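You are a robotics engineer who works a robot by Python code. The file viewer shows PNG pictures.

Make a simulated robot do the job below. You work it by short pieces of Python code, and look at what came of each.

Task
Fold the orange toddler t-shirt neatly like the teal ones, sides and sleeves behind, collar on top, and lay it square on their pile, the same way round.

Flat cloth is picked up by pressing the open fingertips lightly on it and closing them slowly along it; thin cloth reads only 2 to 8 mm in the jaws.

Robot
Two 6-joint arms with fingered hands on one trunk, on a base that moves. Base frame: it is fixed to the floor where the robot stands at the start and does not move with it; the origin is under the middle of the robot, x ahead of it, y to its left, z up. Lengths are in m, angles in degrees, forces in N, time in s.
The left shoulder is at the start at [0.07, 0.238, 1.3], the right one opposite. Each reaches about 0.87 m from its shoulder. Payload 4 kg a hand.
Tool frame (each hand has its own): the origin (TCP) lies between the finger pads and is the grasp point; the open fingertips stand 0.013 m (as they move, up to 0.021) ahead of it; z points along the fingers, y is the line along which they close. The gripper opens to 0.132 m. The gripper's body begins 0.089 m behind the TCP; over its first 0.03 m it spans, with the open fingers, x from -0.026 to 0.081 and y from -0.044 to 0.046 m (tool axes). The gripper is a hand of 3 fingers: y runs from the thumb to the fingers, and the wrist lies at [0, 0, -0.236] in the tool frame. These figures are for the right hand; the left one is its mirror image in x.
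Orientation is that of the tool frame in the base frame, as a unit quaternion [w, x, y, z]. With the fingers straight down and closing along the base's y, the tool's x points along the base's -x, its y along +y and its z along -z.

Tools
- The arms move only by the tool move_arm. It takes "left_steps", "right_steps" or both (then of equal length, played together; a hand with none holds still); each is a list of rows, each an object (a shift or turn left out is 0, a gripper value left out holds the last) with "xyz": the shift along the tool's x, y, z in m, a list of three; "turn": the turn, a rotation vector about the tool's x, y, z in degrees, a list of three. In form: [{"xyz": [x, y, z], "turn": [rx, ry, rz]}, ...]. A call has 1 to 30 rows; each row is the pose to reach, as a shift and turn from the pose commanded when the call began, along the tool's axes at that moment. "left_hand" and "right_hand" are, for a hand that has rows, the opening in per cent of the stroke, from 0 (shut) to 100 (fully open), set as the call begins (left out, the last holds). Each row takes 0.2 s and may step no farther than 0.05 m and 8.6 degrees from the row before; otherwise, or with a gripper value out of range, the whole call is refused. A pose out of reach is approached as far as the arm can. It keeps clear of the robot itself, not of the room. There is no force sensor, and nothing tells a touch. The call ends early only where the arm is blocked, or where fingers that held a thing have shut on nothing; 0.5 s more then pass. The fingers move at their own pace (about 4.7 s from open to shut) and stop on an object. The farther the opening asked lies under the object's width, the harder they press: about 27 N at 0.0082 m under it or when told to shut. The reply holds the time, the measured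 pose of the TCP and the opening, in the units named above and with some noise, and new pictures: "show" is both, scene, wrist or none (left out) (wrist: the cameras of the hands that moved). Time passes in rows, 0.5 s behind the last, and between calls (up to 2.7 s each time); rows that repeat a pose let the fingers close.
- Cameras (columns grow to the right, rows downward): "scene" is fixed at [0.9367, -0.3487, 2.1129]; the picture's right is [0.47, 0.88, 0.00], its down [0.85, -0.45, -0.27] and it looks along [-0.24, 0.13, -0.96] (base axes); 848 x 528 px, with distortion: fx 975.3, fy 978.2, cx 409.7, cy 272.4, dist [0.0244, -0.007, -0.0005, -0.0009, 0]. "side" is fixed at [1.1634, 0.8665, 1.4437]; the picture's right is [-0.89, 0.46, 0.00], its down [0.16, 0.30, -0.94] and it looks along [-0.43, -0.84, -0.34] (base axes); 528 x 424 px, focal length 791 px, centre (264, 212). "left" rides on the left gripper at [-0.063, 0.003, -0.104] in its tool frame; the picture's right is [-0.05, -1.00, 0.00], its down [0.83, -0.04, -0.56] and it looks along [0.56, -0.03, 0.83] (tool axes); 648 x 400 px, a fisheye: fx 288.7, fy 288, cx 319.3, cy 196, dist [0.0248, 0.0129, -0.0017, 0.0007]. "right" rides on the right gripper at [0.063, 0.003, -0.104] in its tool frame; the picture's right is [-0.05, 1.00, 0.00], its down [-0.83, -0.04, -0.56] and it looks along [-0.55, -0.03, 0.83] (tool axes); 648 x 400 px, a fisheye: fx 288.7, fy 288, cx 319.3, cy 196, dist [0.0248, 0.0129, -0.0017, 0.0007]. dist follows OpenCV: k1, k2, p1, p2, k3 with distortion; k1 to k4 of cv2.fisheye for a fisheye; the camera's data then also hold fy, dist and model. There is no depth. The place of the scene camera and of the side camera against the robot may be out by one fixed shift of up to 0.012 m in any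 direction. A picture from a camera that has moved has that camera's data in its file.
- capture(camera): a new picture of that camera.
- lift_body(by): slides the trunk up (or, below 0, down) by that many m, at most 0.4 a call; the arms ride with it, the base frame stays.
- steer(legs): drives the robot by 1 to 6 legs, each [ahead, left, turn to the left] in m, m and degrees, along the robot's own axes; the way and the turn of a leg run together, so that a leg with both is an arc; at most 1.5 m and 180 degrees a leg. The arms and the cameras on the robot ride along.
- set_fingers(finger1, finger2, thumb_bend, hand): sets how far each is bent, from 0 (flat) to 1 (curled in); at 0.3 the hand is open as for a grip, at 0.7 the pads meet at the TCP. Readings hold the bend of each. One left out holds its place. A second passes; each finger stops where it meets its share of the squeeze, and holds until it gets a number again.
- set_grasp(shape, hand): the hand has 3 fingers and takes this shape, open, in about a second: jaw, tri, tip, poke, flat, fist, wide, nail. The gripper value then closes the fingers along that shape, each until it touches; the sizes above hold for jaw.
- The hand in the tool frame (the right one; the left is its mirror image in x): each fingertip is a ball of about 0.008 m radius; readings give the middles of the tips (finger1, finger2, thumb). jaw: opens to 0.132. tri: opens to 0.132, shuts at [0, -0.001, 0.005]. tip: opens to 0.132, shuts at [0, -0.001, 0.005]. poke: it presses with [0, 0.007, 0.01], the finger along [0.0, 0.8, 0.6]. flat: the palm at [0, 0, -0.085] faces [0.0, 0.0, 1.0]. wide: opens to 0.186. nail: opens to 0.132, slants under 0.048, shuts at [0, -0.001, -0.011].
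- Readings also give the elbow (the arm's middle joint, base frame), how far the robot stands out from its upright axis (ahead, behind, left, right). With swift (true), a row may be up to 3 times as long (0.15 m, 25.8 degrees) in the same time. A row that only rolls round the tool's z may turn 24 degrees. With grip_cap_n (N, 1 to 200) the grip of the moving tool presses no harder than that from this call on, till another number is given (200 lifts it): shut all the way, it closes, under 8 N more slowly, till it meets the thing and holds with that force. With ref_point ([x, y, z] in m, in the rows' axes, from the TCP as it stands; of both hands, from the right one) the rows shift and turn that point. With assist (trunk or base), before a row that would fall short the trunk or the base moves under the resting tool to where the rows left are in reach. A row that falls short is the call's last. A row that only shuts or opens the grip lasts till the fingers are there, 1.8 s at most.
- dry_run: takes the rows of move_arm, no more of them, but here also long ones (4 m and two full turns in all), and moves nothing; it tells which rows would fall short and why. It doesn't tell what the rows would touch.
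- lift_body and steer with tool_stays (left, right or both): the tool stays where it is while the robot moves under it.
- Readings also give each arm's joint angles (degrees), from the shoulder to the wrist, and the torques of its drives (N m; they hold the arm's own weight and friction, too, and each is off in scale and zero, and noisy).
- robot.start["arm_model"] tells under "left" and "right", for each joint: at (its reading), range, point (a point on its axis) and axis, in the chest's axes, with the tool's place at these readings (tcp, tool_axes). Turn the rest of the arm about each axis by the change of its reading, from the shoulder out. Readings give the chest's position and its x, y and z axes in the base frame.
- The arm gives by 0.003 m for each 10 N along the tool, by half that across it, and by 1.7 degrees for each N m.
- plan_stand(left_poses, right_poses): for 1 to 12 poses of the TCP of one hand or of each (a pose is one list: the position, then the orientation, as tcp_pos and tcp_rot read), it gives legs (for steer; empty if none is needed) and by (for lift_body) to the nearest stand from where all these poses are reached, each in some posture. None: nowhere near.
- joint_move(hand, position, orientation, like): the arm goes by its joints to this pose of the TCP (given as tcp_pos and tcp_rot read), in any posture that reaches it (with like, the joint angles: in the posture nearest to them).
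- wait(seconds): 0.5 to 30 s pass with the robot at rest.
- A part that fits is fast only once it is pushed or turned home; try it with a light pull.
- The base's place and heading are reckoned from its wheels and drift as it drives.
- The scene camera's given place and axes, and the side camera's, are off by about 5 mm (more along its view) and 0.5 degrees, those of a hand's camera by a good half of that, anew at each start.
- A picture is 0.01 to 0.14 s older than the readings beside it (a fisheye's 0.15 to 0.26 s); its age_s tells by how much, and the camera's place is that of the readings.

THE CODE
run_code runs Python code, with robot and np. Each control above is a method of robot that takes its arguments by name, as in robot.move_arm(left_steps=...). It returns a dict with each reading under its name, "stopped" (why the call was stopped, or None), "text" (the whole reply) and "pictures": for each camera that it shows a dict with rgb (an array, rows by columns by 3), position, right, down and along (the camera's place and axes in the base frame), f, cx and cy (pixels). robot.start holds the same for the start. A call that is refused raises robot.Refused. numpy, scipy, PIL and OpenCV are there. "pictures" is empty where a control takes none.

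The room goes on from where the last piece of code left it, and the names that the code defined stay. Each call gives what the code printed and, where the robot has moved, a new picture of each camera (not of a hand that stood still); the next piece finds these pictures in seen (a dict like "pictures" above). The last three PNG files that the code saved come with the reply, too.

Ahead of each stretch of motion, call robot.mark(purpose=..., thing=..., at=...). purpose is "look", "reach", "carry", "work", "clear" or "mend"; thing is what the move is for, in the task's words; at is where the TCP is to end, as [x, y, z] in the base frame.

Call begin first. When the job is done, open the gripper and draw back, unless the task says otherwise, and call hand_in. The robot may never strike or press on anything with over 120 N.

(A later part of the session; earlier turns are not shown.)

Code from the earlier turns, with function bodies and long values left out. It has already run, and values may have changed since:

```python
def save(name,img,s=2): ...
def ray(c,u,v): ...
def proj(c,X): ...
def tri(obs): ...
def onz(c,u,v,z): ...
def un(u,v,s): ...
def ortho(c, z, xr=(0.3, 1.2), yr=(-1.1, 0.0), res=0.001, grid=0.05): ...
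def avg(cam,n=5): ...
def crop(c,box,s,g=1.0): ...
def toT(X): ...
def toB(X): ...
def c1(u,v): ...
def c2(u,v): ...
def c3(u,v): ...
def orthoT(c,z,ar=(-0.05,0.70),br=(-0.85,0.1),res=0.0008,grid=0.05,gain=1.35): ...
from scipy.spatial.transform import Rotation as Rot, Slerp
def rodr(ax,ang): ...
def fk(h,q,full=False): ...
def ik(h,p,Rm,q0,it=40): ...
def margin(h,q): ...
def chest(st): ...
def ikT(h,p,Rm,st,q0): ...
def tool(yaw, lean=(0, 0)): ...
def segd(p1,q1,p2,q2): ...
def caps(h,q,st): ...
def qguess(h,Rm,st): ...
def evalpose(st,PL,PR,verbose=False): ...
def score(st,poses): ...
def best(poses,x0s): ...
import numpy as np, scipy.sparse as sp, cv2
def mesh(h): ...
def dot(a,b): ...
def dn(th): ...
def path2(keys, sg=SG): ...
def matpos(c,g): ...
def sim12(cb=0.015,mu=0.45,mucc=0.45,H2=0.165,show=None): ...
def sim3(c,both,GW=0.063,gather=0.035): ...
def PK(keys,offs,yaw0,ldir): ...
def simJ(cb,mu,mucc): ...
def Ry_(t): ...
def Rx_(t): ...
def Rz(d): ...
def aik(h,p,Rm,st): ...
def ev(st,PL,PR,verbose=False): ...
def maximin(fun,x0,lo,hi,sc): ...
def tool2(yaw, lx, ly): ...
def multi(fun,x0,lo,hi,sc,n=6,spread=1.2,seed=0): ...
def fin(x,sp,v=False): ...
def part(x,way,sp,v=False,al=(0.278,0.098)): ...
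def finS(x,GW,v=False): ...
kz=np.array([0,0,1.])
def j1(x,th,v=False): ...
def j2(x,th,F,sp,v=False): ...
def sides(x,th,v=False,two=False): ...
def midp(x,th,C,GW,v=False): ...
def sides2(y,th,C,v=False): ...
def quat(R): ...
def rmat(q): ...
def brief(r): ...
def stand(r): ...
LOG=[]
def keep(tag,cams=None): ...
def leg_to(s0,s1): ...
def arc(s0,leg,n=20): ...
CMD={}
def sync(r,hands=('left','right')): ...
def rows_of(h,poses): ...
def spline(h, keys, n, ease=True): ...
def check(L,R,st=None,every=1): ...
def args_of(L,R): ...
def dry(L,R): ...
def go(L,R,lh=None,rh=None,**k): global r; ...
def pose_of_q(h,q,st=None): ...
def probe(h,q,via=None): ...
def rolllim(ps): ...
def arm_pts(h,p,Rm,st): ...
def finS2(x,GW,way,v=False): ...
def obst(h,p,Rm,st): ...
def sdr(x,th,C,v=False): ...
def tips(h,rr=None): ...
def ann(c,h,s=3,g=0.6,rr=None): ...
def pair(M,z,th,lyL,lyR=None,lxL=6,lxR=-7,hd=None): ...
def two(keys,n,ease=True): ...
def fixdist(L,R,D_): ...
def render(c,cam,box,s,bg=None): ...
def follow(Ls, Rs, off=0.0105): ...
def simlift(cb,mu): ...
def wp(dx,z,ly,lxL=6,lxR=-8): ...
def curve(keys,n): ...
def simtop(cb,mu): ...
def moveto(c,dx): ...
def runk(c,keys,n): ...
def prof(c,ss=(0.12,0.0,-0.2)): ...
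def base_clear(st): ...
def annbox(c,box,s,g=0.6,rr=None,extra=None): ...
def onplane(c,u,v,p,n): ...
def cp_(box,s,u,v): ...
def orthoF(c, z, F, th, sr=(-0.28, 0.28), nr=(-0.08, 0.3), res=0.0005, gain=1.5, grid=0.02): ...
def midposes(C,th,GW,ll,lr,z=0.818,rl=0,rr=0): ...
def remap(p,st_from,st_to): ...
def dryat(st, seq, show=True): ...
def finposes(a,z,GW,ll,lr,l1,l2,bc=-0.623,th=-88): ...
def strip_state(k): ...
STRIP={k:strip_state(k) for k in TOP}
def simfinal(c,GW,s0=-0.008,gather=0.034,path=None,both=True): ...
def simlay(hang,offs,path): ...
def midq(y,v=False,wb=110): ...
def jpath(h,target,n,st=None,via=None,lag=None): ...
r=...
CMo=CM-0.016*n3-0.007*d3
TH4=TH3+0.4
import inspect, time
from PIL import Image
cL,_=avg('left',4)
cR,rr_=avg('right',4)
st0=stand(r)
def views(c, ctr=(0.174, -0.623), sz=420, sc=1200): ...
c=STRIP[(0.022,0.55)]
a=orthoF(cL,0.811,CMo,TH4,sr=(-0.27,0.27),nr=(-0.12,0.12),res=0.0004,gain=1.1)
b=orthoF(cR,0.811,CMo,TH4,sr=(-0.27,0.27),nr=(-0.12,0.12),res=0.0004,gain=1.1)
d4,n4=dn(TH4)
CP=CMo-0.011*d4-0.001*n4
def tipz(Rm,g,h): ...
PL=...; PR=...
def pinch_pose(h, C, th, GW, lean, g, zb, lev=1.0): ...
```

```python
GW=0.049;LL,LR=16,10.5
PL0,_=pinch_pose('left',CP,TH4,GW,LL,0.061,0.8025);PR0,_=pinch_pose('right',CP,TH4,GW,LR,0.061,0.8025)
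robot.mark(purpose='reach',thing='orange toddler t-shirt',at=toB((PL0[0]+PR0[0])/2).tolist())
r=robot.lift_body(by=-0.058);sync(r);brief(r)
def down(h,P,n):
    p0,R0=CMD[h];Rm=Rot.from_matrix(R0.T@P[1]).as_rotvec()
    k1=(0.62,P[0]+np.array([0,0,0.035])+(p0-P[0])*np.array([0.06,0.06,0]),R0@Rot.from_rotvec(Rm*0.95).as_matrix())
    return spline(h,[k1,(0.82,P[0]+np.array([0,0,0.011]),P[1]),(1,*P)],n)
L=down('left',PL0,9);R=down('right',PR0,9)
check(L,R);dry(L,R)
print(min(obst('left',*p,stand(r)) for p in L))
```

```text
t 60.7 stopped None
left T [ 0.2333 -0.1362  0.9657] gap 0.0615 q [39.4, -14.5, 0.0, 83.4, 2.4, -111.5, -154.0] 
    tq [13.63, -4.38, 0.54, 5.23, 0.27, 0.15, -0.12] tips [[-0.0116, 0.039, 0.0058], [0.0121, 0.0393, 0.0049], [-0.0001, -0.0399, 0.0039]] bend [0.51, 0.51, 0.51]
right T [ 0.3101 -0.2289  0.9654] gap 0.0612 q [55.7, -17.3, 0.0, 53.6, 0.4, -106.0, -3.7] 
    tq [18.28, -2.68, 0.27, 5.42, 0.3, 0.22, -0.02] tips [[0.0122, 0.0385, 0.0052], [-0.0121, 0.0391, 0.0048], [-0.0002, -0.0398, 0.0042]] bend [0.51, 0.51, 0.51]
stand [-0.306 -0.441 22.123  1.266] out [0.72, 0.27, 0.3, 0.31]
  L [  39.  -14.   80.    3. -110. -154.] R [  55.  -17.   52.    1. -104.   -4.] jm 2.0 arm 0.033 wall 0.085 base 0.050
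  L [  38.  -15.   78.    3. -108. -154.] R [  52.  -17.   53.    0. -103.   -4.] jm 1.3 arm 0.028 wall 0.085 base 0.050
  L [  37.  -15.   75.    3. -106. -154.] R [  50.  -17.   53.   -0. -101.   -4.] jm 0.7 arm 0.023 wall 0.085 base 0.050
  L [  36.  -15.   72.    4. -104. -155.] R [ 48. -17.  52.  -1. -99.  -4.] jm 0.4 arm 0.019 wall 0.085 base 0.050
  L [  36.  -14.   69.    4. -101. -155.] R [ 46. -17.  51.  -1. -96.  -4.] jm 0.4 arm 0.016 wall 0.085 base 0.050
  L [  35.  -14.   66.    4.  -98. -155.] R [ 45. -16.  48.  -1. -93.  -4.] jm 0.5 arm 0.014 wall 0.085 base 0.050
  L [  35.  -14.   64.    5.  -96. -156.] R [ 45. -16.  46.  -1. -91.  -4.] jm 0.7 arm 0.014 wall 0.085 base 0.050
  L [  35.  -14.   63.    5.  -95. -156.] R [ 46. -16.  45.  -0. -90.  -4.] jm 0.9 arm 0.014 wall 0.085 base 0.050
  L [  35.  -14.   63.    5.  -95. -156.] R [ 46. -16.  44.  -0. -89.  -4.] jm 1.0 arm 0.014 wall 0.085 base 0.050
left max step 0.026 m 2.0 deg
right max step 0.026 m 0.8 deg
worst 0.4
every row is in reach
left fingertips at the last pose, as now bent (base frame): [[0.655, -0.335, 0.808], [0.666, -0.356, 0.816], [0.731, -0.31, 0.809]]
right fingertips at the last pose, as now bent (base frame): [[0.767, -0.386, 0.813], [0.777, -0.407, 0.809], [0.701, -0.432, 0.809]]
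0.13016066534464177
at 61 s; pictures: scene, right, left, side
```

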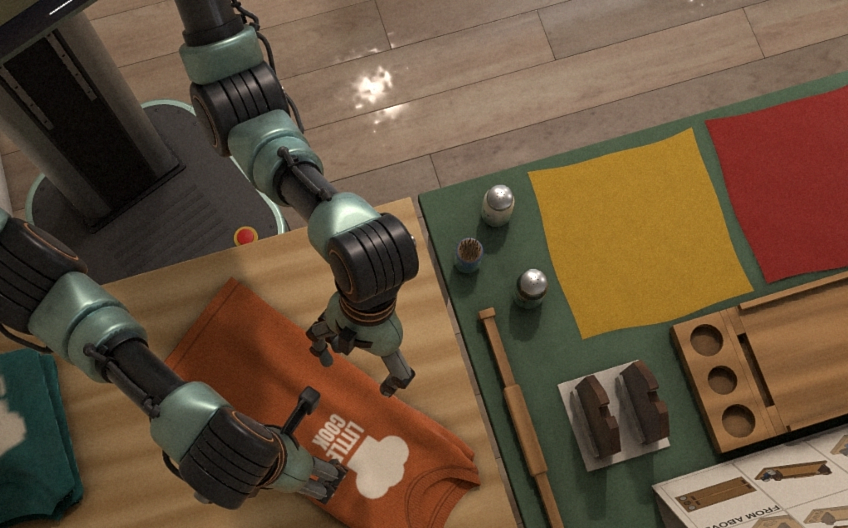

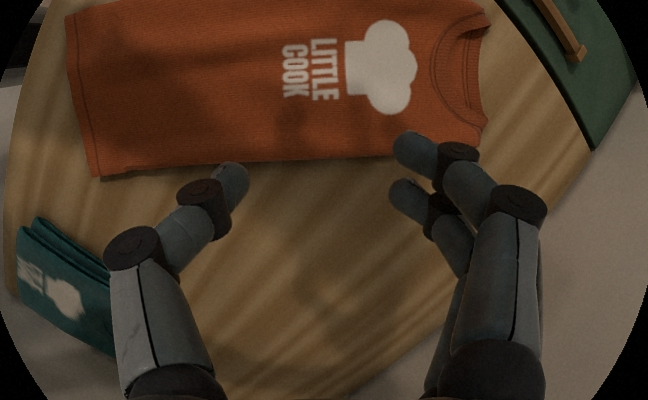

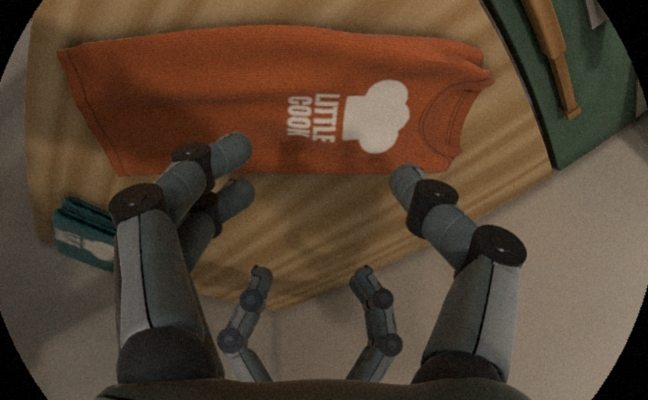

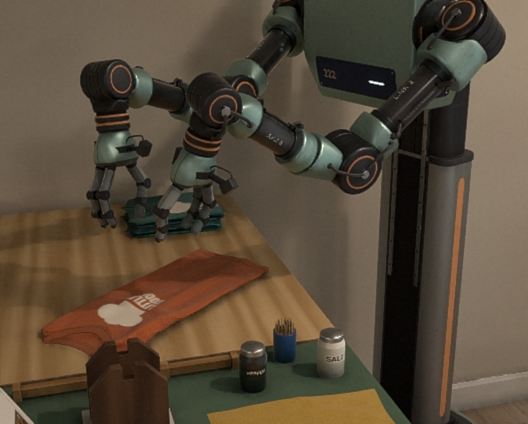

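```python
x=robot.dry_run(left_steps=[{'xyz':[0,0,0]}],right_steps=[{'xyz':[0,0,0]}]);print(x['text'])
print(tips('left').round(4),tips('right').round(4))
for e in LOG:
    if e['tag'] in ('hover1','touch1','pinch1'):
        q=e['r'];print(e['tag'])
        for h in ('left','right'): print('  ',h,tips(h,q)[:,2].round(4),q[h+'_finger_gap'],q[h+'_joint torques'],np.degrees(np.arccos(-rmat(q[h+'_tcp_rot'])[2,2])).round(1))
```

```text
every row is in reach
left fingertips at the last pose, as now bent (base frame): [[0.676, -0.308, 0.952], [0.686, -0.329, 0.96], [0.75, -0.281, 0.964]]
right fingertips at the last pose, as now bent (base frame): [[0.798, -0.375, 0.964], [0.81, -0.396, 0.96], [0.735, -0.423, 0.956]]
[[ 0.6759 -0.3093  0.9534]
 [ 0.6856 -0.3294  0.9612]
 [ 0.7495 -0.2813  0.9654]] [[ 0.799  -0.3756  0.9657]
 [ 0.8112 -0.3963  0.962 ]
 [ 0.7363 -0.4235  0.9578]]
hover1
   left [0.8475 0.8448 0.8477] 0.0574 [9.1, -3.05, 0.26, 6.05, 0.2, -0.22, -0.11] 5.2
   right [0.8443 0.8441 0.846 ] 0.0574 [16.19, -0.67, 0.23, 5.79, 0.09, 0.03, 0.02] 0.1
touch1
   left [0.8132 0.8106 0.8118] 0.0574 [6.05, -2.99, 0.34, 2.63, 0.46, 0.03, -0.05] 5.1
   right [0.8111 0.8108 0.8115] 0.0577 [12.81, -0.63, 0.18, 3.26, 0.2, 0.34, 0.05] 0.9
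pinch1
   left [0.8105 0.8107 0.8113] 0.0017 [6.91, -1.99, 0.55, 4.19, 0.13, -0.25, -0.11] 5.2
   right [0.8109 0.8105 0.8121] 0.013 [12.99, -0.22, 0.24, 3.98, 0.02, 0.18, 0.01] 1.0
at 61 s; pictures: scene, side
```

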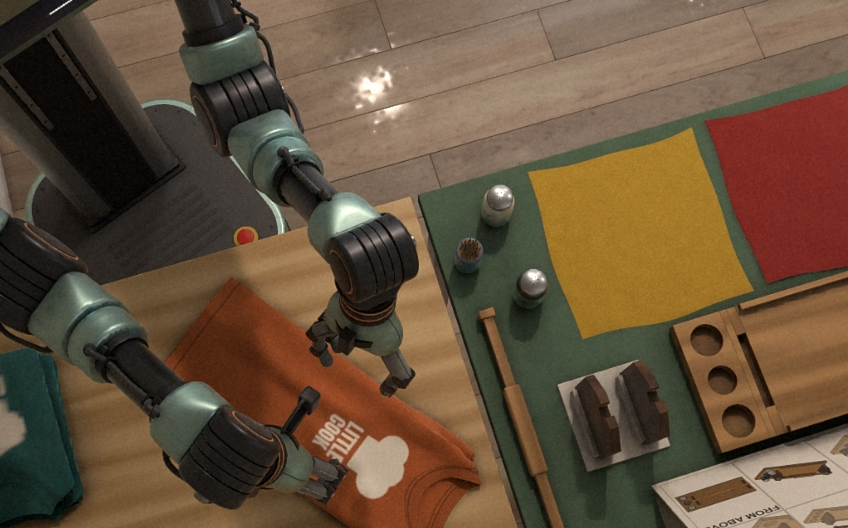

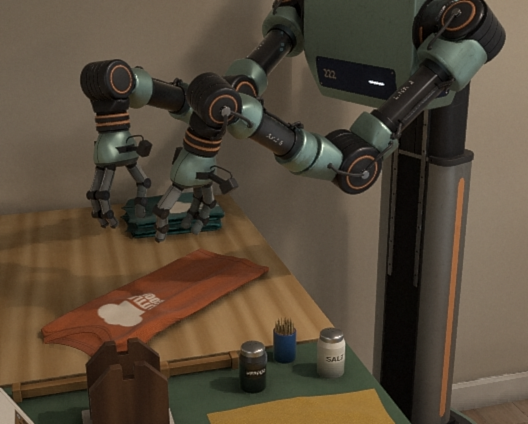

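```python
ZB=0.803
PL0,_=pinch_pose('left',CP,TH4,GW,LL,0.061,ZB);PR0,_=pinch_pose('right',CP,TH4,GW,LR,0.061,ZB)
L=down('left',PL0,9);R=down('right',PR0,9)
go(L,R)
print(tips('left').round(4),tips('right').round(4))
```

```text
left cmd [ 0.2202 -0.1674  0.817 ] err mm [-0.1 -0.1  1.9] rot err [0.18 0.02 0.08]
right cmd [ 0.28   -0.245   0.8165] err mm [-0.1 -0.4  1.8] rot err [-0.13 -0.07  0.06]
t 63.0 stopped None
left T [ 0.2201 -0.1675  0.8189] gap 0.0621 q [33.9, -13.8, 0.0, 64.9, 4.5, -95.8, -156.0] 
    tq [11.6, -3.34, 0.67, 3.54, 0.26, -0.24, -0.07] tips [[-0.0119, 0.0387, 0.0048], [0.0121, 0.0393, 0.0049], [-0.0001, -0.041, 0.0043]] bend [0.51, 0.51, 0.51]
right T [ 0.2798 -0.2454  0.8183] gap 0.0615 q [44.3, -16.2, 0.0, 47.3, -1.1, -91.0, -4.4] 
    tq [14.12, -2.9, 0.26, 3.44, 0.17, 0.25, 0.04] tips [[0.0122, 0.0385, 0.0052], [-0.0121, 0.0391, 0.0048], [-0.0002, -0.0398, 0.0042]] bend [0.51, 0.51, 0.51]
stand [-0.306 -0.441 22.123  1.266] out [0.69, 0.27, 0.3, 0.31]
[[ 0.6553 -0.3358  0.813 ]
 [ 0.6653 -0.3566  0.8195]
 [ 0.7318 -0.3104  0.8126]] [[ 0.7671 -0.3869  0.817 ]
 [ 0.7784 -0.4081  0.8131]
 [ 0.7025 -0.4326  0.8124]]
at 63 s; pictures: scene, right, left, side
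```

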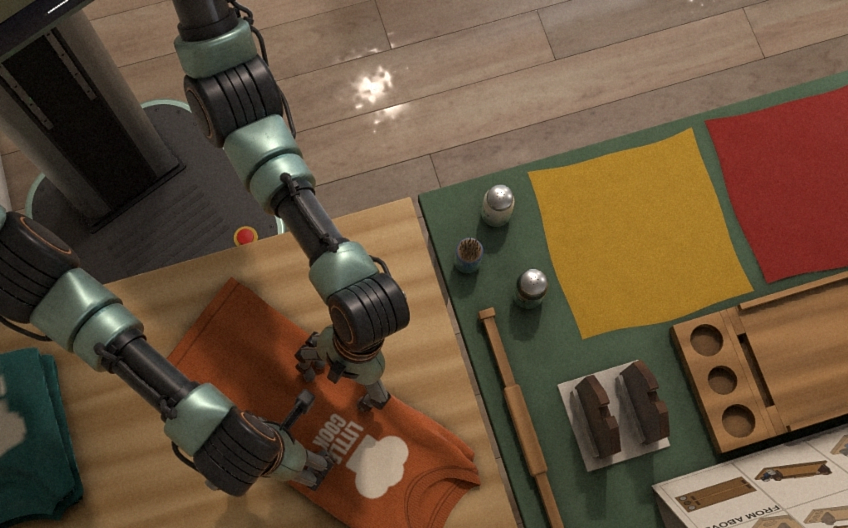

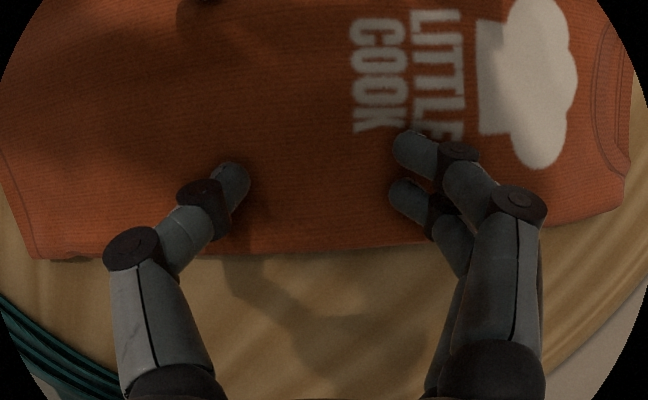

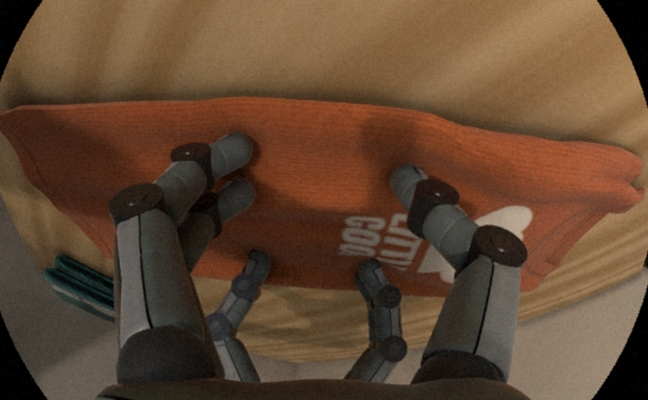

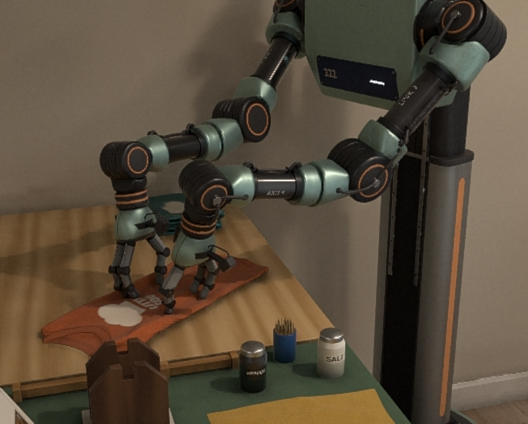

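```python
keep('touch2')
gs=[max(0.061-0.0225*0.2*(i+1),0.02) for i in range(14)]
L=[pinch_pose('left',CP,TH4,GW,LL,g,ZB)[0] for g in gs];R=[pinch_pose('right',CP,TH4,GW,LR,g,ZB)[0] for g in gs]
print(check(L,R,every=0));x=dry(L,R)
if 'every row is in reach' in x['text']:
    go(L,R,lh=0,rh=0)
    print(tips('left').round(4),tips('right').round(4))
```

```text
left max step 0.000 m 0.7 deg
right max step 0.000 m 0.5 deg
worst 0.5
0.47858925242536365
every row is in reach
left fingertips at the last pose, as now bent (base frame): [[0.655, -0.335, 0.812], [0.666, -0.356, 0.819], [0.731, -0.31, 0.807]]
right fingertips at the last pose, as now bent (base frame): [[0.767, -0.386, 0.816], [0.778, -0.407, 0.811], [0.702, -0.432, 0.808]]
left cmd [ 0.2202 -0.1674  0.817 ] err mm [ 0.1 -0.2  2.6] rot err [ 0.13 -0.11  0.1 ]
right cmd [ 0.28   -0.245   0.8165] err mm [ 0.2 -0.3  2.9] rot err [-0.15 -0.09  0.1 ]
t 66.3 stopped None
left T [ 0.2202 -0.1676  0.8196] gap 0.0014 q [37.1, -12.8, 0.0, 59.9, 7.0, -97.0, -155.1] 
    tq [10.98, -1.99, 0.38, 4.15, -0.16, -0.1, -0.07] tips [[-0.0119, 0.0108, 0.0052], [0.0129, 0.0061, 0.0067], [-0.0001, -0.0122, 0.0057]] bend [0.68, 0.7, 0.69]
right T [ 0.2802 -0.2453  0.8194] gap 0.002 q [41.4, -16.5, 0.0, 52.2, -1.5, -90.6, -5.3] 
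    tq [12.3, -3.01, 0.16, 3.38, -0.11, 0.06, 0.05] tips [[0.0113, 0.0063, 0.0057], [-0.0122, 0.01, 0.005], [0.0002, -0.0142, 0.005]] bend [0.7, 0.69, 0.68]
stand [-0.306 -0.441 22.123  1.266] out [0.67, 0.27, 0.3, 0.31]
[[ 0.68   -0.3239  0.8126]
 [ 0.6955 -0.3433  0.8174]
 [ 0.7059 -0.3239  0.8128]] [[ 0.7391 -0.4018  0.8164]
 [ 0.753  -0.4209  0.8132]
 [ 0.7258 -0.4207  0.8133]]
at 66 s; pictures: scene, right, left, side
```

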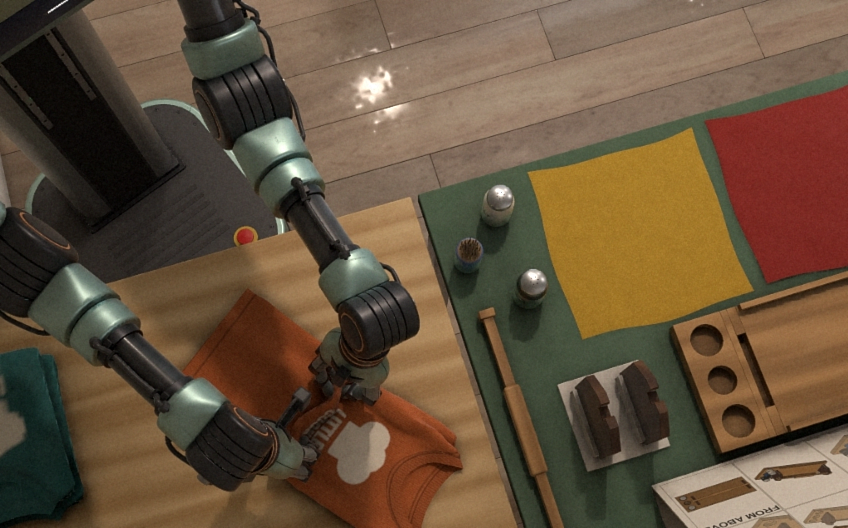

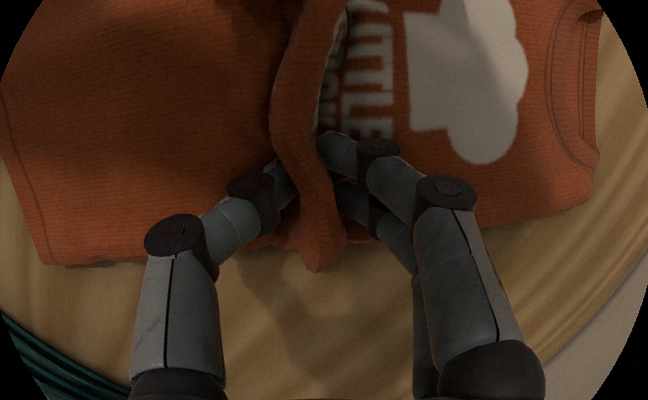

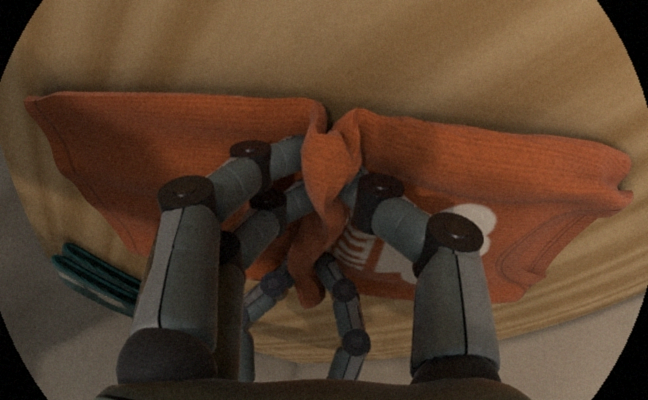

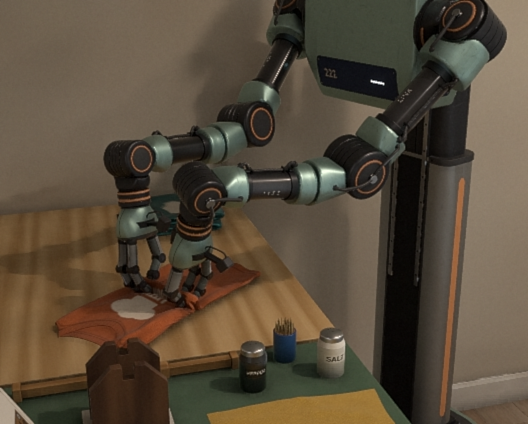

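```python
keep('pinch2')
cL,_=avg('left',6);cR,_=avg('right',6);cD,_=avg('side',6);cS,_=avg('scene',4)
Image.fromarray(np.vstack([crop(cL,(200,70,460,240),5,0.6),crop(cR,(200,130,460,300),5,0.5)])).save('n4_hands.png')
Image.fromarray(crop(cD,(40,220,280,370),6,0.7)).save('n4_side.png')
Image.fromarray(crop(cS,(170,270,490,528),4,0.7)).save('n4_scene.png')
```

```text
at 67 s; pictures: n4_hands.png, n4_side.png, n4_scene.png
```

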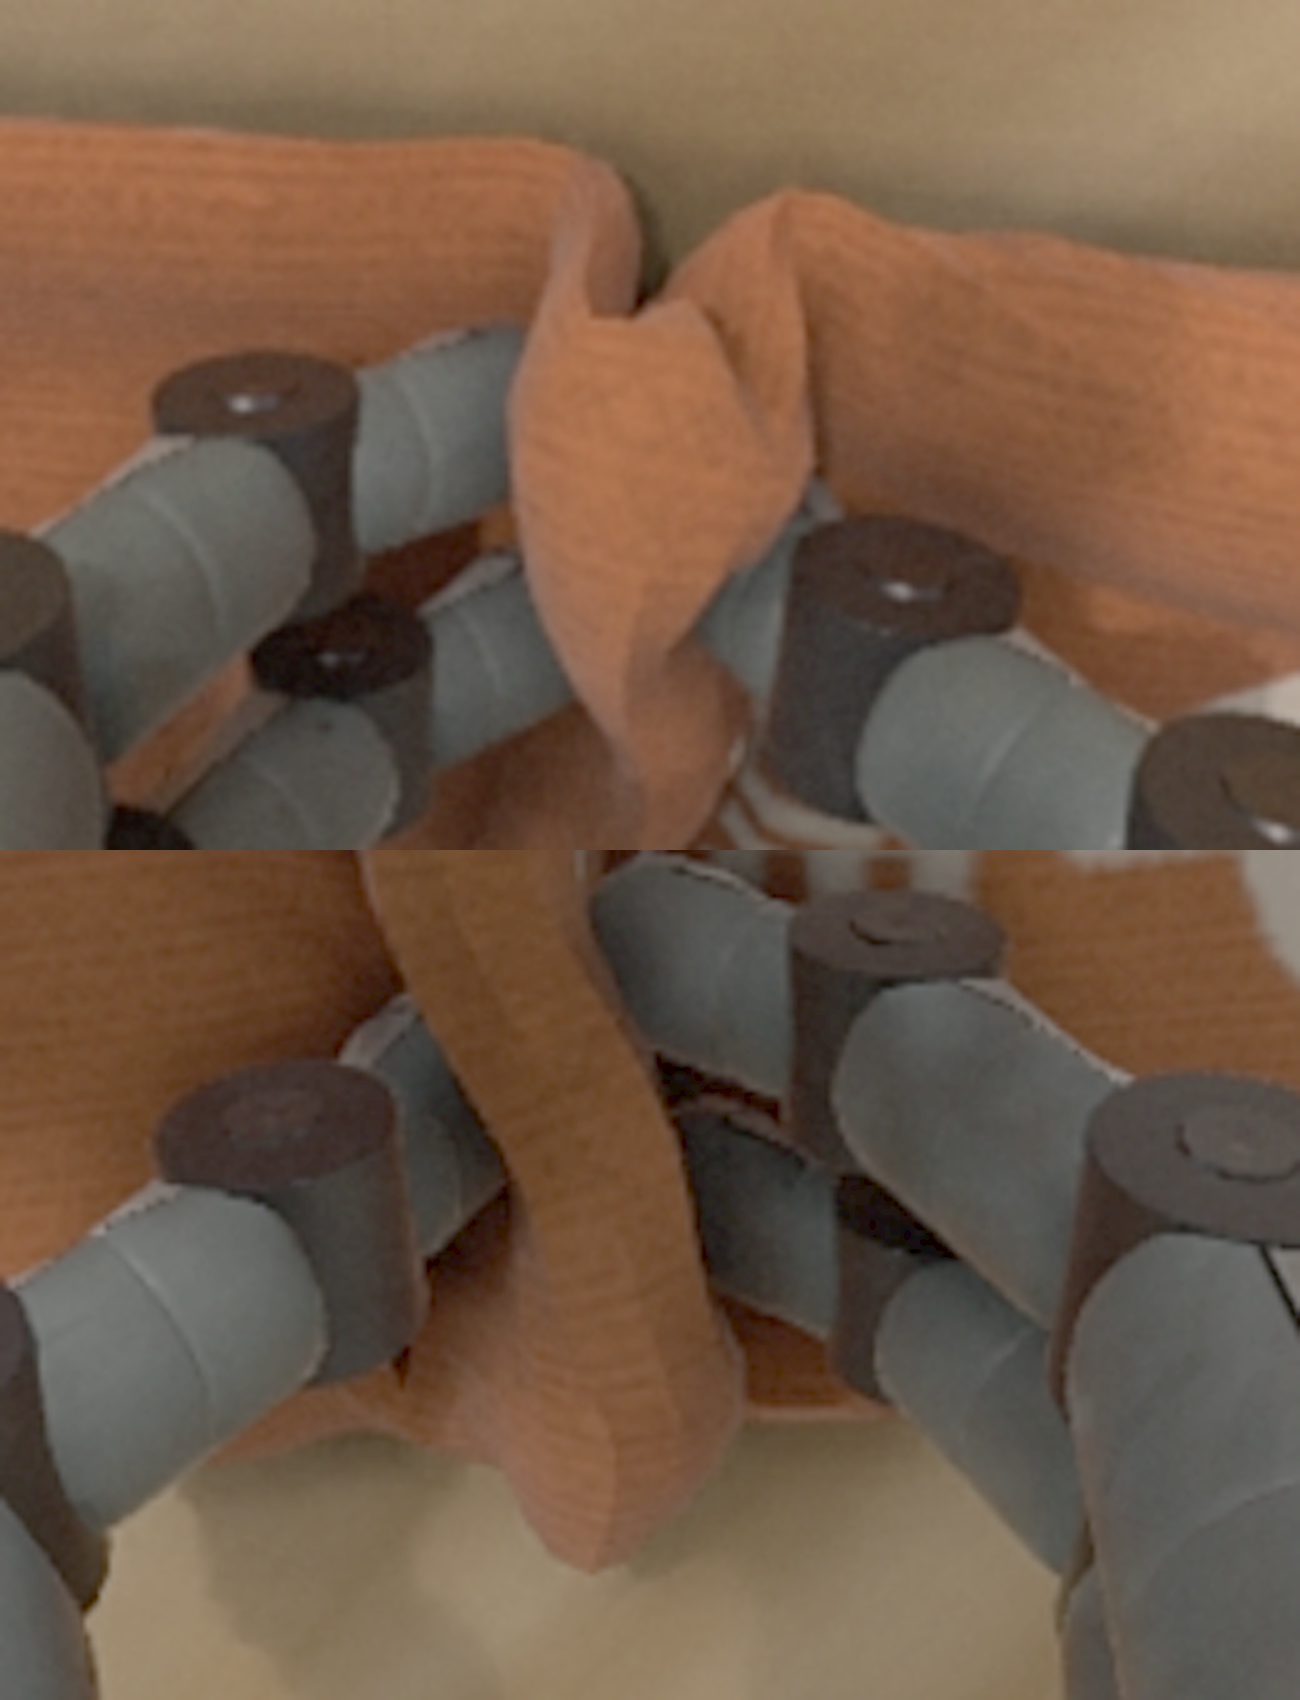

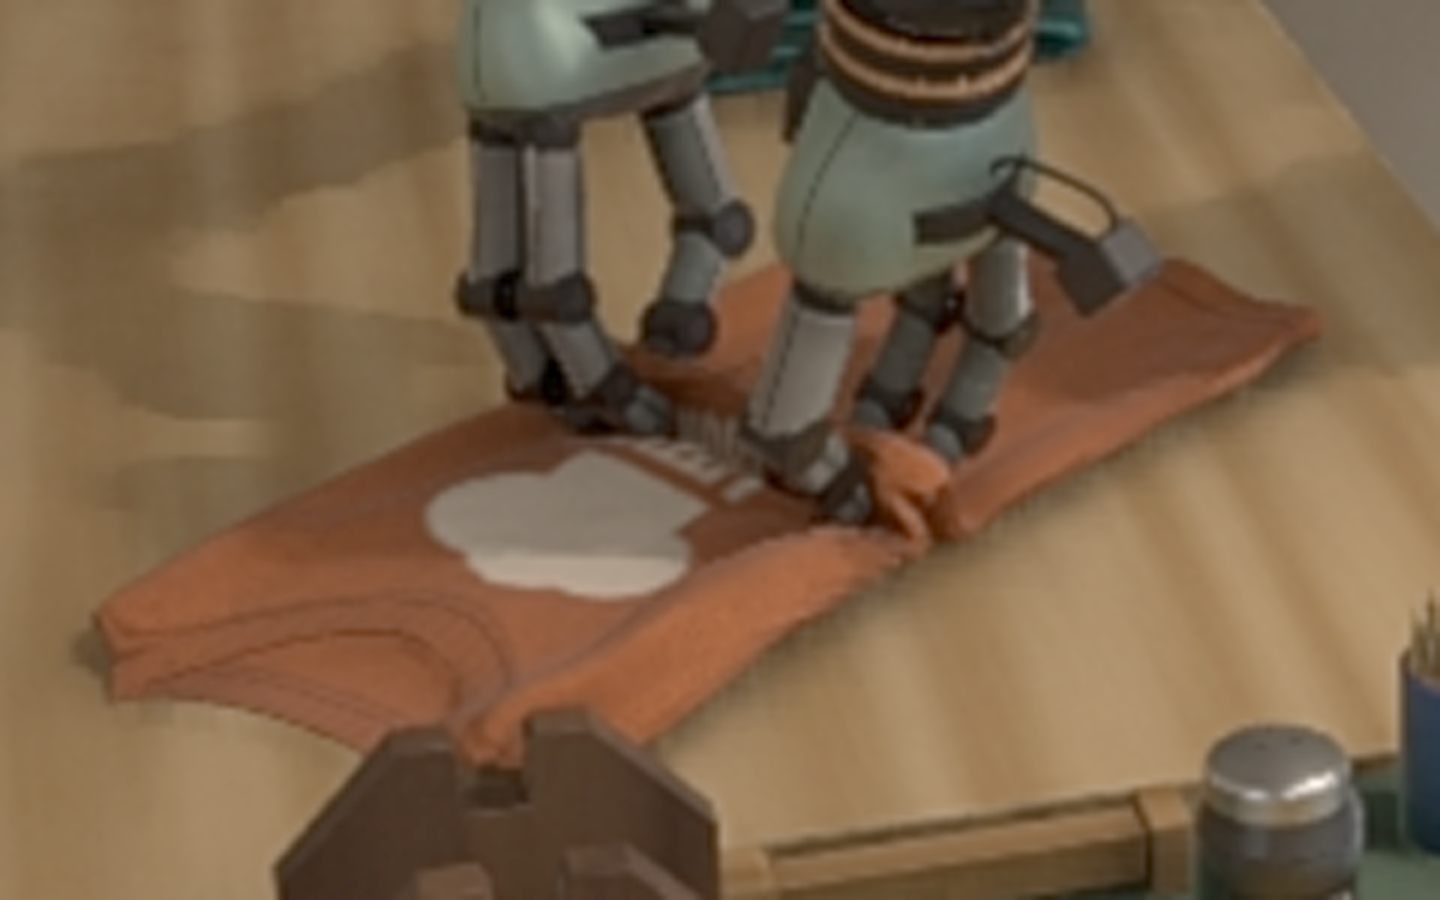

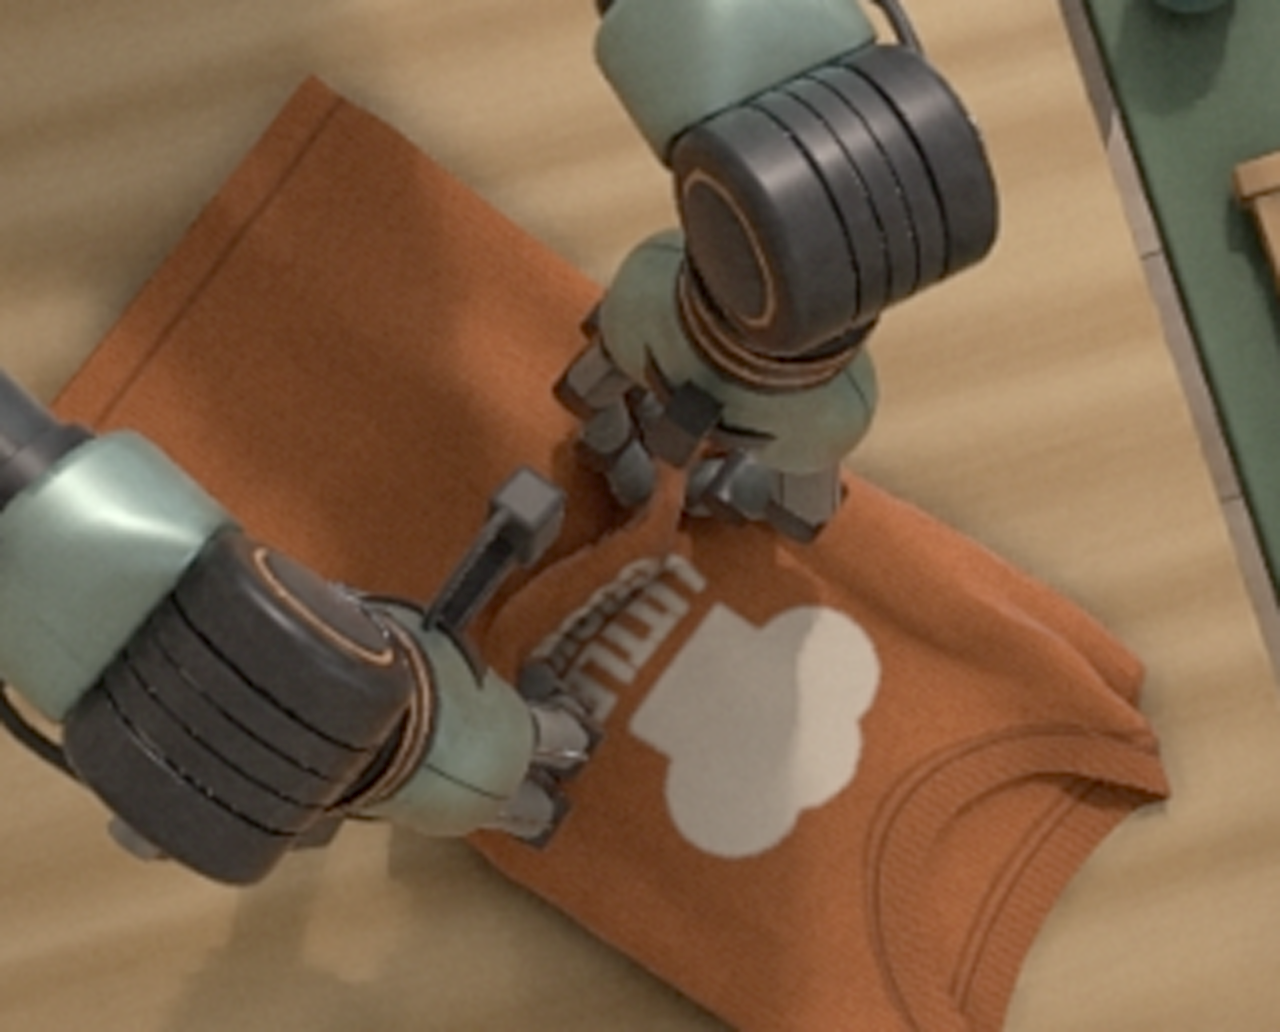

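```python
for e in LOG:
    if e['tag'] in ('pinch1','lift1a','top1','pinch2'):
        q=e['r']
        print(e['tag'],[ (np.linalg.norm(np.array(q[h+'_fingertips'])[:2]-np.array(q[h+'_fingertips'])[2],axis=1)-0.016).round(4) for h in ('left','right')])
way=[(0.275,1.05),(0.19,0.965),(0.098,0.855)]
RES={}
t0=time.time()
for lmin in (5,15,25,35):
    x0=[-0.56,-0.445,-13,1.33,18,3,40,25,max(lmin,8),60,45,max(lmin,22)]
    lo=[-0.8,-0.6,-45,1.15,0,-10,0,0,lmin,0,0,lmin];hi=[-0.3,-0.3,10,1.5,26,20,70,70,70,70,70,70]
    s,x=multi(lambda x:finS2(x,GW,way),x0,lo,hi,[0.02,0.02,3,0.03,3,3,5,5,5,5,5,5],n=4)
    RES[lmin]=x;print(lmin,round(s,1),x.round(3),round(time.time()-t0));finS2(x,GW,way,True)
```

```text
pinch1 [array([0.0045, 0.012 ]), array([0.0135, 0.0149])]
lift1a [array([0.0056, 0.0084]), array([0.0021, 0.002 ])]
top1 [array([0.0053, 0.0076]), array([0.0021, 0.002 ])]
pinch2 [array([0.0099, 0.0065]), array([0.0073, 0.0112])]
5 7.0 [ -0.569  -0.412 -15.193   1.179  26.      3.397  46.695  24.997   5.
  70.     45.101  20.95 ] 3
  L [  73.  -12.   37.    3.  -58. -165.] R [ 67. -13.  37.  12. -35. -16.] jm 7.0 arm 0.035 wall 0.035 base 0.093
  L [  63.  -13.   49.    7.  -79. -158.] R [ 57. -14.  55.   2. -69. -10.] jm 8.7 arm 0.032 wall 0.037 base 0.093
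  L [  51.  -14.   54.   12.  -90. -153.] R [ 51. -14.  56.  -2. -88.  -9.] jm 7.0 arm 0.028 wall 0.039 base 0.093
15 5.2 [ -0.572  -0.446 -15.581   1.15   26.      5.564  41.876  19.873  15.
  70.     43.928  15.   ] 5
  L [  77.   -7.   37.    8.  -67. -166.] R [ 70. -15.  34.  11. -37. -15.] jm 5.2 arm 0.044 wall 0.026 base 0.057
  L [  67.   -8.   48.   13.  -87. -158.] R [ 62. -17.  52.   2. -71.  -8.] jm 5.2 arm 0.040 wall 0.026 base 0.057
  L [  43.  -13.   74.    8.  -93. -157.] R [ 60. -16.  44.  -1. -91.  -5.] jm 5.2 arm 0.023 wall 0.026 base 0.057
25 1.4 [ -0.574  -0.466 -15.726   1.15   26.     10.658  39.998  24.997  25.
  70.     44.997  25.   ] 7
  L [  77.   -5.   37.   10.  -69. -167.] R [ 74. -15.  28.  21. -35. -23.] jm 1.4 arm 0.055 wall 0.007 base 0.038
  L [  61.   -7.   59.   11.  -88. -160.] R [ 62. -17.  51.   8. -70. -10.] jm 5.5 arm 0.044 wall 0.007 base 0.038
  L [  35.  -14.   85.    4.  -89. -162.] R [ 50. -17.  60.   2. -88.  -9.] jm 1.4 arm 0.033 wall 0.007 base 0.038
35 -1.6 [ -0.438  -0.471 -21.115   1.5    25.719  15.555  40.924  27.263  35.
  57.707  36.451  35.   ] 10
  L [  22.   -5.   72.    7.  -48. -169.] R [ 47. -16.  20.  50. -24. -63.] jm -1.6 arm 0.050 wall -0.002 base 0.021
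  L [  15.   -7.   72.    9.  -53. -167.] R [ 37. -16.  34.  18. -43. -32.] jm -1.6 arm 0.045 wall -0.008 base 0.021
  L [   2.  -11.   62.    6.  -25. -174.] R [ 26. -13.  31.  28. -33. -46.] jm -1.6 arm 0.043 wall -0.005 base 0.021
at 67 s; pictures: none, as the robot has not moved
```

```python
def fpose(a,z,ll,lr,l1,l2,y1=0,y2=0,bc=-0.623,th=-88,gw=None):
    d,n=dn(th);M=np.array([a,bc-(a-0.174)*(-np.tan(np.radians(th+90))),z]);g=gw or GW
    return (M-g*n,tool2(270+th+y1,-ll,l1)),(M+g*n,tool2(90+th+y2,-lr,-l2))
def finS3(x,way,v=False):
    st=x[:4];o=[[base_clear(st)*150,(-0.13-st[0])*400]]
    for i,(a,z) in enumerate(way):
        o.append(ev(st,*fpose(a,z,*x[4+6*i:10+6*i]),v))
    return np.concatenate(o)
RES={};t0=time.time()
for zt in (1.20,1.266,1.33,1.42,1.5):
  for lmin in (15,30):
    x0=[-0.55,-0.445,-14,zt, 18,3,40,55,0,0, 18,3,25,42,0,0, 20,5,lmin,max(lmin,22),0,0]
    lo=[-0.8,-0.6,-45,zt-1e-4]+[0,-5,10,10,-8,-8]*2+[0,-5,lmin,lmin,-8,-8];hi=[-0.3,-0.3,10,zt+1e-4]+[25,20,65,65,8,8]*3
    s,x=multi(lambda x:finS3(x,way),x0,lo,hi,[0.02,0.02,3,0.03]+[3,3,5,5,3,3]*3,n=3)
    RES[zt,lmin]=x;print(zt,lmin,round(s,1),x[:4].round(3),x[4:].round(0),round(time.time()-t0))
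```

```text
1.2 15 5.4 [ -0.562  -0.446 -15.614   1.2  ] [21.  1. 43. 65. -1.  0. 16.  1. 20. 40.  4.  8. 25.  4. 15. 15. -8.  8.] 2
1.2 30 -0.0 [ -0.57   -0.473 -15.665   1.2  ] [18.  2. 49. 65.  1.  0. 15. -2. 23. 38.  4.  5. 25.  8. 30. 30. -6.  8.] 3
1.266 15 4.5 [ -0.55   -0.45  -16.407   1.266] [19.  3. 48. 65. -0.  1. 16.  2. 20. 37.  4.  8. 25.  5. 15. 15. -8.  8.] 4
1.266 30 -0.7 [ -0.559  -0.476 -16.398   1.266] [18.  3. 40. 65. -0. -1. 18.  5. 25. 39. -0.  1. 25.  9. 30. 30. -5.  8.] 6
1.33 15 3.4 [ -0.53   -0.456 -17.403   1.33 ] [18.  6. 40. 65. -0.  2. 18.  7. 25. 34. -0.  3. 25.  8. 15. 15. -6.  1.] 7
1.33 30 -1.0 [ -0.526  -0.446 -20.587   1.33 ] [18.  3. 40. 65. -0. -0. 18.  6. 25. 37. -0.  2. 25. 10. 30. 30. -7.  8.] 9
1.42 15 1.8 [-0.533 -0.465 -9.887  1.42 ] [19.  2. 46. 64. -0. -1. 18.  3. 25. 42. -0. -0. 25.  5. 15. 22. -0. -0.] 10
1.42 30 -1.1 [-0.548 -0.481 -7.385  1.42 ] [24.  0. 60. 64.  2.  2. 19.  8. 30. 43.  2.  1. 25.  4. 30. 30. -8.  2.] 13
1.5 15 0.9 [ -0.481  -0.469 -12.158   1.5  ] [23. -0. 45. 58.  1.  2. 20.  8. 23. 43.  0.  1. 25.  3. 22. 27. -8.  2.] 15
1.5 30 -0.4 [ -0.492  -0.476 -10.258   1.5  ] [23.  0. 45. 58.  1.  2. 19.  8. 27. 43.  1.  1. 25.  4. 30. 30. -8.  2.] 18
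at 67 s; pictures: none, as the robot has not moved
```

```python
st=stand(r);hd=Rz(st[2])
def cpose(M,th,ll,lr,l1,l2,gw=None):
    d,n=dn(th);g=gw or GW;M=np.array(M,float)
    return (M-g*n,tool2(270+th,-ll,l1)),(M+g*n,tool2(90+th,-lr,-l2))
print('pinch rel',hd.T@(CP-np.array([st[0],st[1],0])))
for z in (1.06,1.085):
  for fw in (0,0.03,0.06,0.09,0.12,0.16):
    f=lambda x: ev(st,*cpose(CP+hd[:,0]*fw+hd[:,1]*x[4]+z*kz,TH4,*x[:4]))
    s,x=multi(f,[16,10,25,25,0],[8,2,0,0,-0.04],[22,17,50,50,0.04],[3,3,5,5,0.01],n=3);print(z,fw,round(s,1),x.round(3))
SFo=(-0.563,-0.442,-15.5,st[3]);leg=leg_to(st,SFo);print(leg,[round(base_clear((s[0]+0.008,s[1]-0.006,s[2])),3) for s in arc(st,leg,10)])
```

```text
pinch rel [0.6033 0.0082 0.    ]
1.06 0 -2.5 [22.    17.    18.431  9.818  0.037]
1.06 0.03 2.1 [22.    16.767 19.997  9.436  0.04 ]
1.06 0.06 6.2 [22.    15.074 20.182  9.964  0.04 ]
1.06 0.09 9.7 [22.    17.    20.501 15.557  0.039]
1.06 0.12 14.1 [22.    17.     5.287 33.733 -0.016]
1.06 0.16 14.0 [22.    17.    16.24  44.428 -0.004]
1.085 0 -3.5 [22.    17.    21.656 13.052  0.039]
1.085 0.03 0.9 [22.    15.764 22.759 12.228  0.04 ]
1.085 0.06 5.1 [22.    14.567 23.057 12.848  0.04 ]
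1.085 0.09 9.4 [22.    17.    22.751 17.336  0.04 ]
1.085 0.12 14.3 [22.    16.405  5.796 35.58  -0.019]
1.085 0.16 14.4 [22.    17.    16.701 46.037 -0.006]
[-0.2615818537336742, 0.014129866444804873, -37.6225119032535] [np.float64(0.043), np.float64(0.045), np.float64(0.05), np.float64(0.058), np.float64(0.068), np.float64(0.077), np.float64(0.068), np.float64(0.062), np.float64(0.058), np.float64(0.056)]
at 67 s; pictures: none, as the robot has not moved
```

```python
fwd=hd[:,0];lft=hd[:,1]
ro_l=pinch_pose('left',CP,TH4,GW,LL,0.02,ZB)[1];ro_r=pinch_pose('right',CP,TH4,GW,LR,0.02,ZB)[1];print(ro_l,ro_r)
K1=cpose(CP+d4*0.012+0.90*kz,TH4,17,11,-1,6)
K2=cpose(CP+d4*0.045+n4*0.006+1.0*kz,TH4,18,12,9,12)
K3=cpose(CP+fwd*0.09+lft*0.03+1.08*kz,TH4,19,13,20,20)
for K in (K1,K2,K3): print(ev(st,*K,True).min())
L=spline('left',[(1,*K1[0])],6);R=spline('right',[(1,*K1[1])],6)
check(L,R,every=0);x=dry(L,R)
robot.mark(purpose='work',thing='orange toddler t-shirt',at=toB((K3[0][0]+K3[1][0])/2).tolist())
if 'every row is in reach' in x['text']: go(L,R)
```

```text
-6.581454406372972 -4.897021234055508
  L [  38.  -15.   72.    5. -105. -154.] R [  46.  -17.   58.   -1. -100.   -4.] jm 0.0 arm 0.018 wall 0.085 base 0.050
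0.006394564551529314
  L [  45.  -16.   79.    1. -109. -156.] R [  55.  -17.   61.    3. -105.   -3.] jm 0.8 arm 0.020 wall 0.085 base 0.050
0.848680576761744
  L [  52.  -14.   80.    1. -107. -158.] R [ 66. -17.  52.   7. -99.  -1.] jm 6.3 arm 0.024 wall 0.085 base 0.050
5.969560597998935
left max step 0.018 m 1.2 deg
right max step 0.018 m 0.3 deg
worst -0.1
right hand would fall short: row 2, 3, 4, 5, 6 (row 2: the arm would meet the robot's body; short by 0.004 m and 0.0 degrees; another posture of the arm reaches the last pose; with assist the robot looks for a place from which the rows are in reach)
left fingertips at the last pose, as now bent (base frame): [[0.691, -0.317, 0.891], [0.706, -0.336, 0.896], [0.717, -0.317, 0.894]]
right fingertips at the last pose, as now bent (base frame): [[0.748, -0.395, 0.895], [0.763, -0.414, 0.892], [0.737, -0.414, 0.893]]
at 67 s; pictures: scene, side
```

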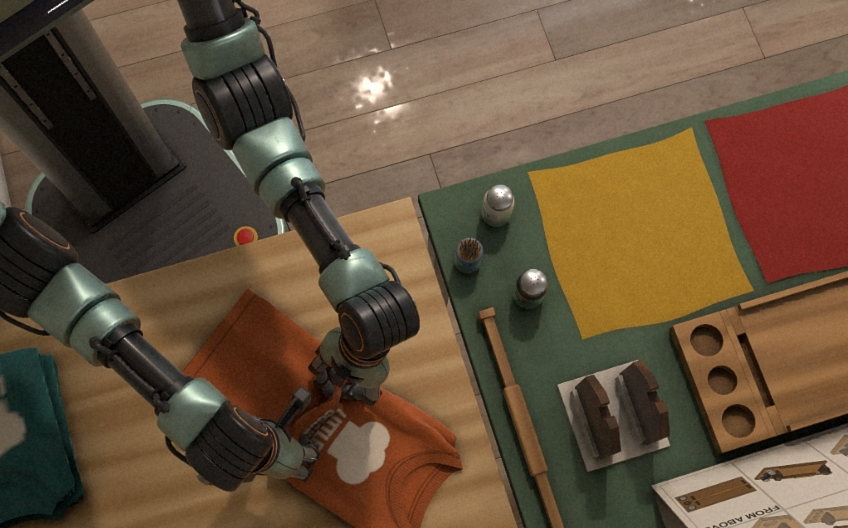

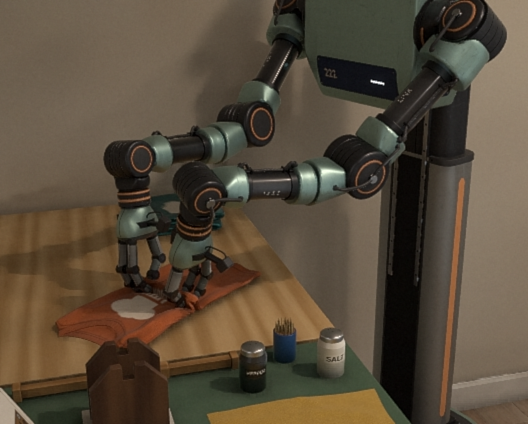

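```python
K1=cpose(CP+fwd*0.018+lft*0.002+0.90*kz,TH4,18,13,-5,3)
K2=cpose(CP+fwd*0.055+lft*0.012+1.0*kz,TH4,19,14,6,10)
K3=cpose(CP+fwd*0.105+lft*0.025+1.08*kz,TH4,19,14,20,22)
for K in (K1,K2,K3): print(ev(st,*K,True).min())
L=spline('left',[(1,*K1[0])],6);R=spline('right',[(1,*K1[1])],6)
check(L,R,every=0);x=dry(L,R)
if 'every row is in reach' in x['text']: go(L,R)
```

```text
L [  42.  -13.   66.    9. -105. -153.] R [ 51. -15.  50.   4. -99.  -3.] jm 4.3 arm 0.024 wall 0.085 base 0.050
4.3303076401643725
  L [  48.  -14.   74.    6. -109. -154.] R [  60.  -16.   51.    7. -103.   -2.] jm 6.1 arm 0.026 wall 0.085 base 0.050
6.084500939941165
  L [  55.  -14.   74.    1. -104. -158.] R [ 67. -15.  49.   9. -96.  -2.] jm 7.8 arm 0.026 wall 0.085 base 0.050
6.5077670048655065
left max step 0.018 m 0.5 deg
right max step 0.018 m 0.7 deg
worst 0.8
every row is in reach
left fingertips at the last pose, as now bent (base frame): [[0.697, -0.318, 0.891], [0.712, -0.336, 0.896], [0.723, -0.318, 0.893]]
right fingertips at the last pose, as now bent (base frame): [[0.754, -0.395, 0.896], [0.769, -0.414, 0.891], [0.743, -0.414, 0.894]]
left cmd [ 0.2361 -0.1588  0.9   ] err mm [ 0.1  0.3 -1.7] rot err [-0.33 -0.09  0.02]
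right cmd [ 0.2959 -0.2364  0.9   ] err mm [-1.4  0.5 -2.7] rot err [-0.01 -0.19 -0.03]
t 69.2 stopped None
left T [ 0.2361 -0.1585  0.8983] gap 0.0012 q [41.3, -12.7, 0.0, 67.1, 9.2, -106.2, -152.7] 
    tq [14.6, -2.84, 0.14, 6.05, 0.34, -0.05, -0.13] tips [[-0.0118, 0.0096, 0.005], [0.0129, 0.0061, 0.0067], [0.0001, -0.012, 0.0042]] bend [0.69, 0.7, 0.69]
right T [ 0.2944 -0.2359  0.8973] gap 0.0023 q [49.4, -16.1, 0.0, 52.6, 2.6, -100.7, -3.3] 
    tq [18.54, -3.69, 0.18, 5.54, 0.14, 0.13, 0.05] tips [[0.0113, 0.0063, 0.0057], [-0.0128, 0.0093, 0.0043], [-0.0004, -0.0129, 0.0041]] bend [0.7, 0.7, 0.68]
stand [-0.306 -0.441 22.123  1.266] out [0.69, 0.27, 0.3, 0.3]
at 69 s; pictures: scene, right, left, side
```

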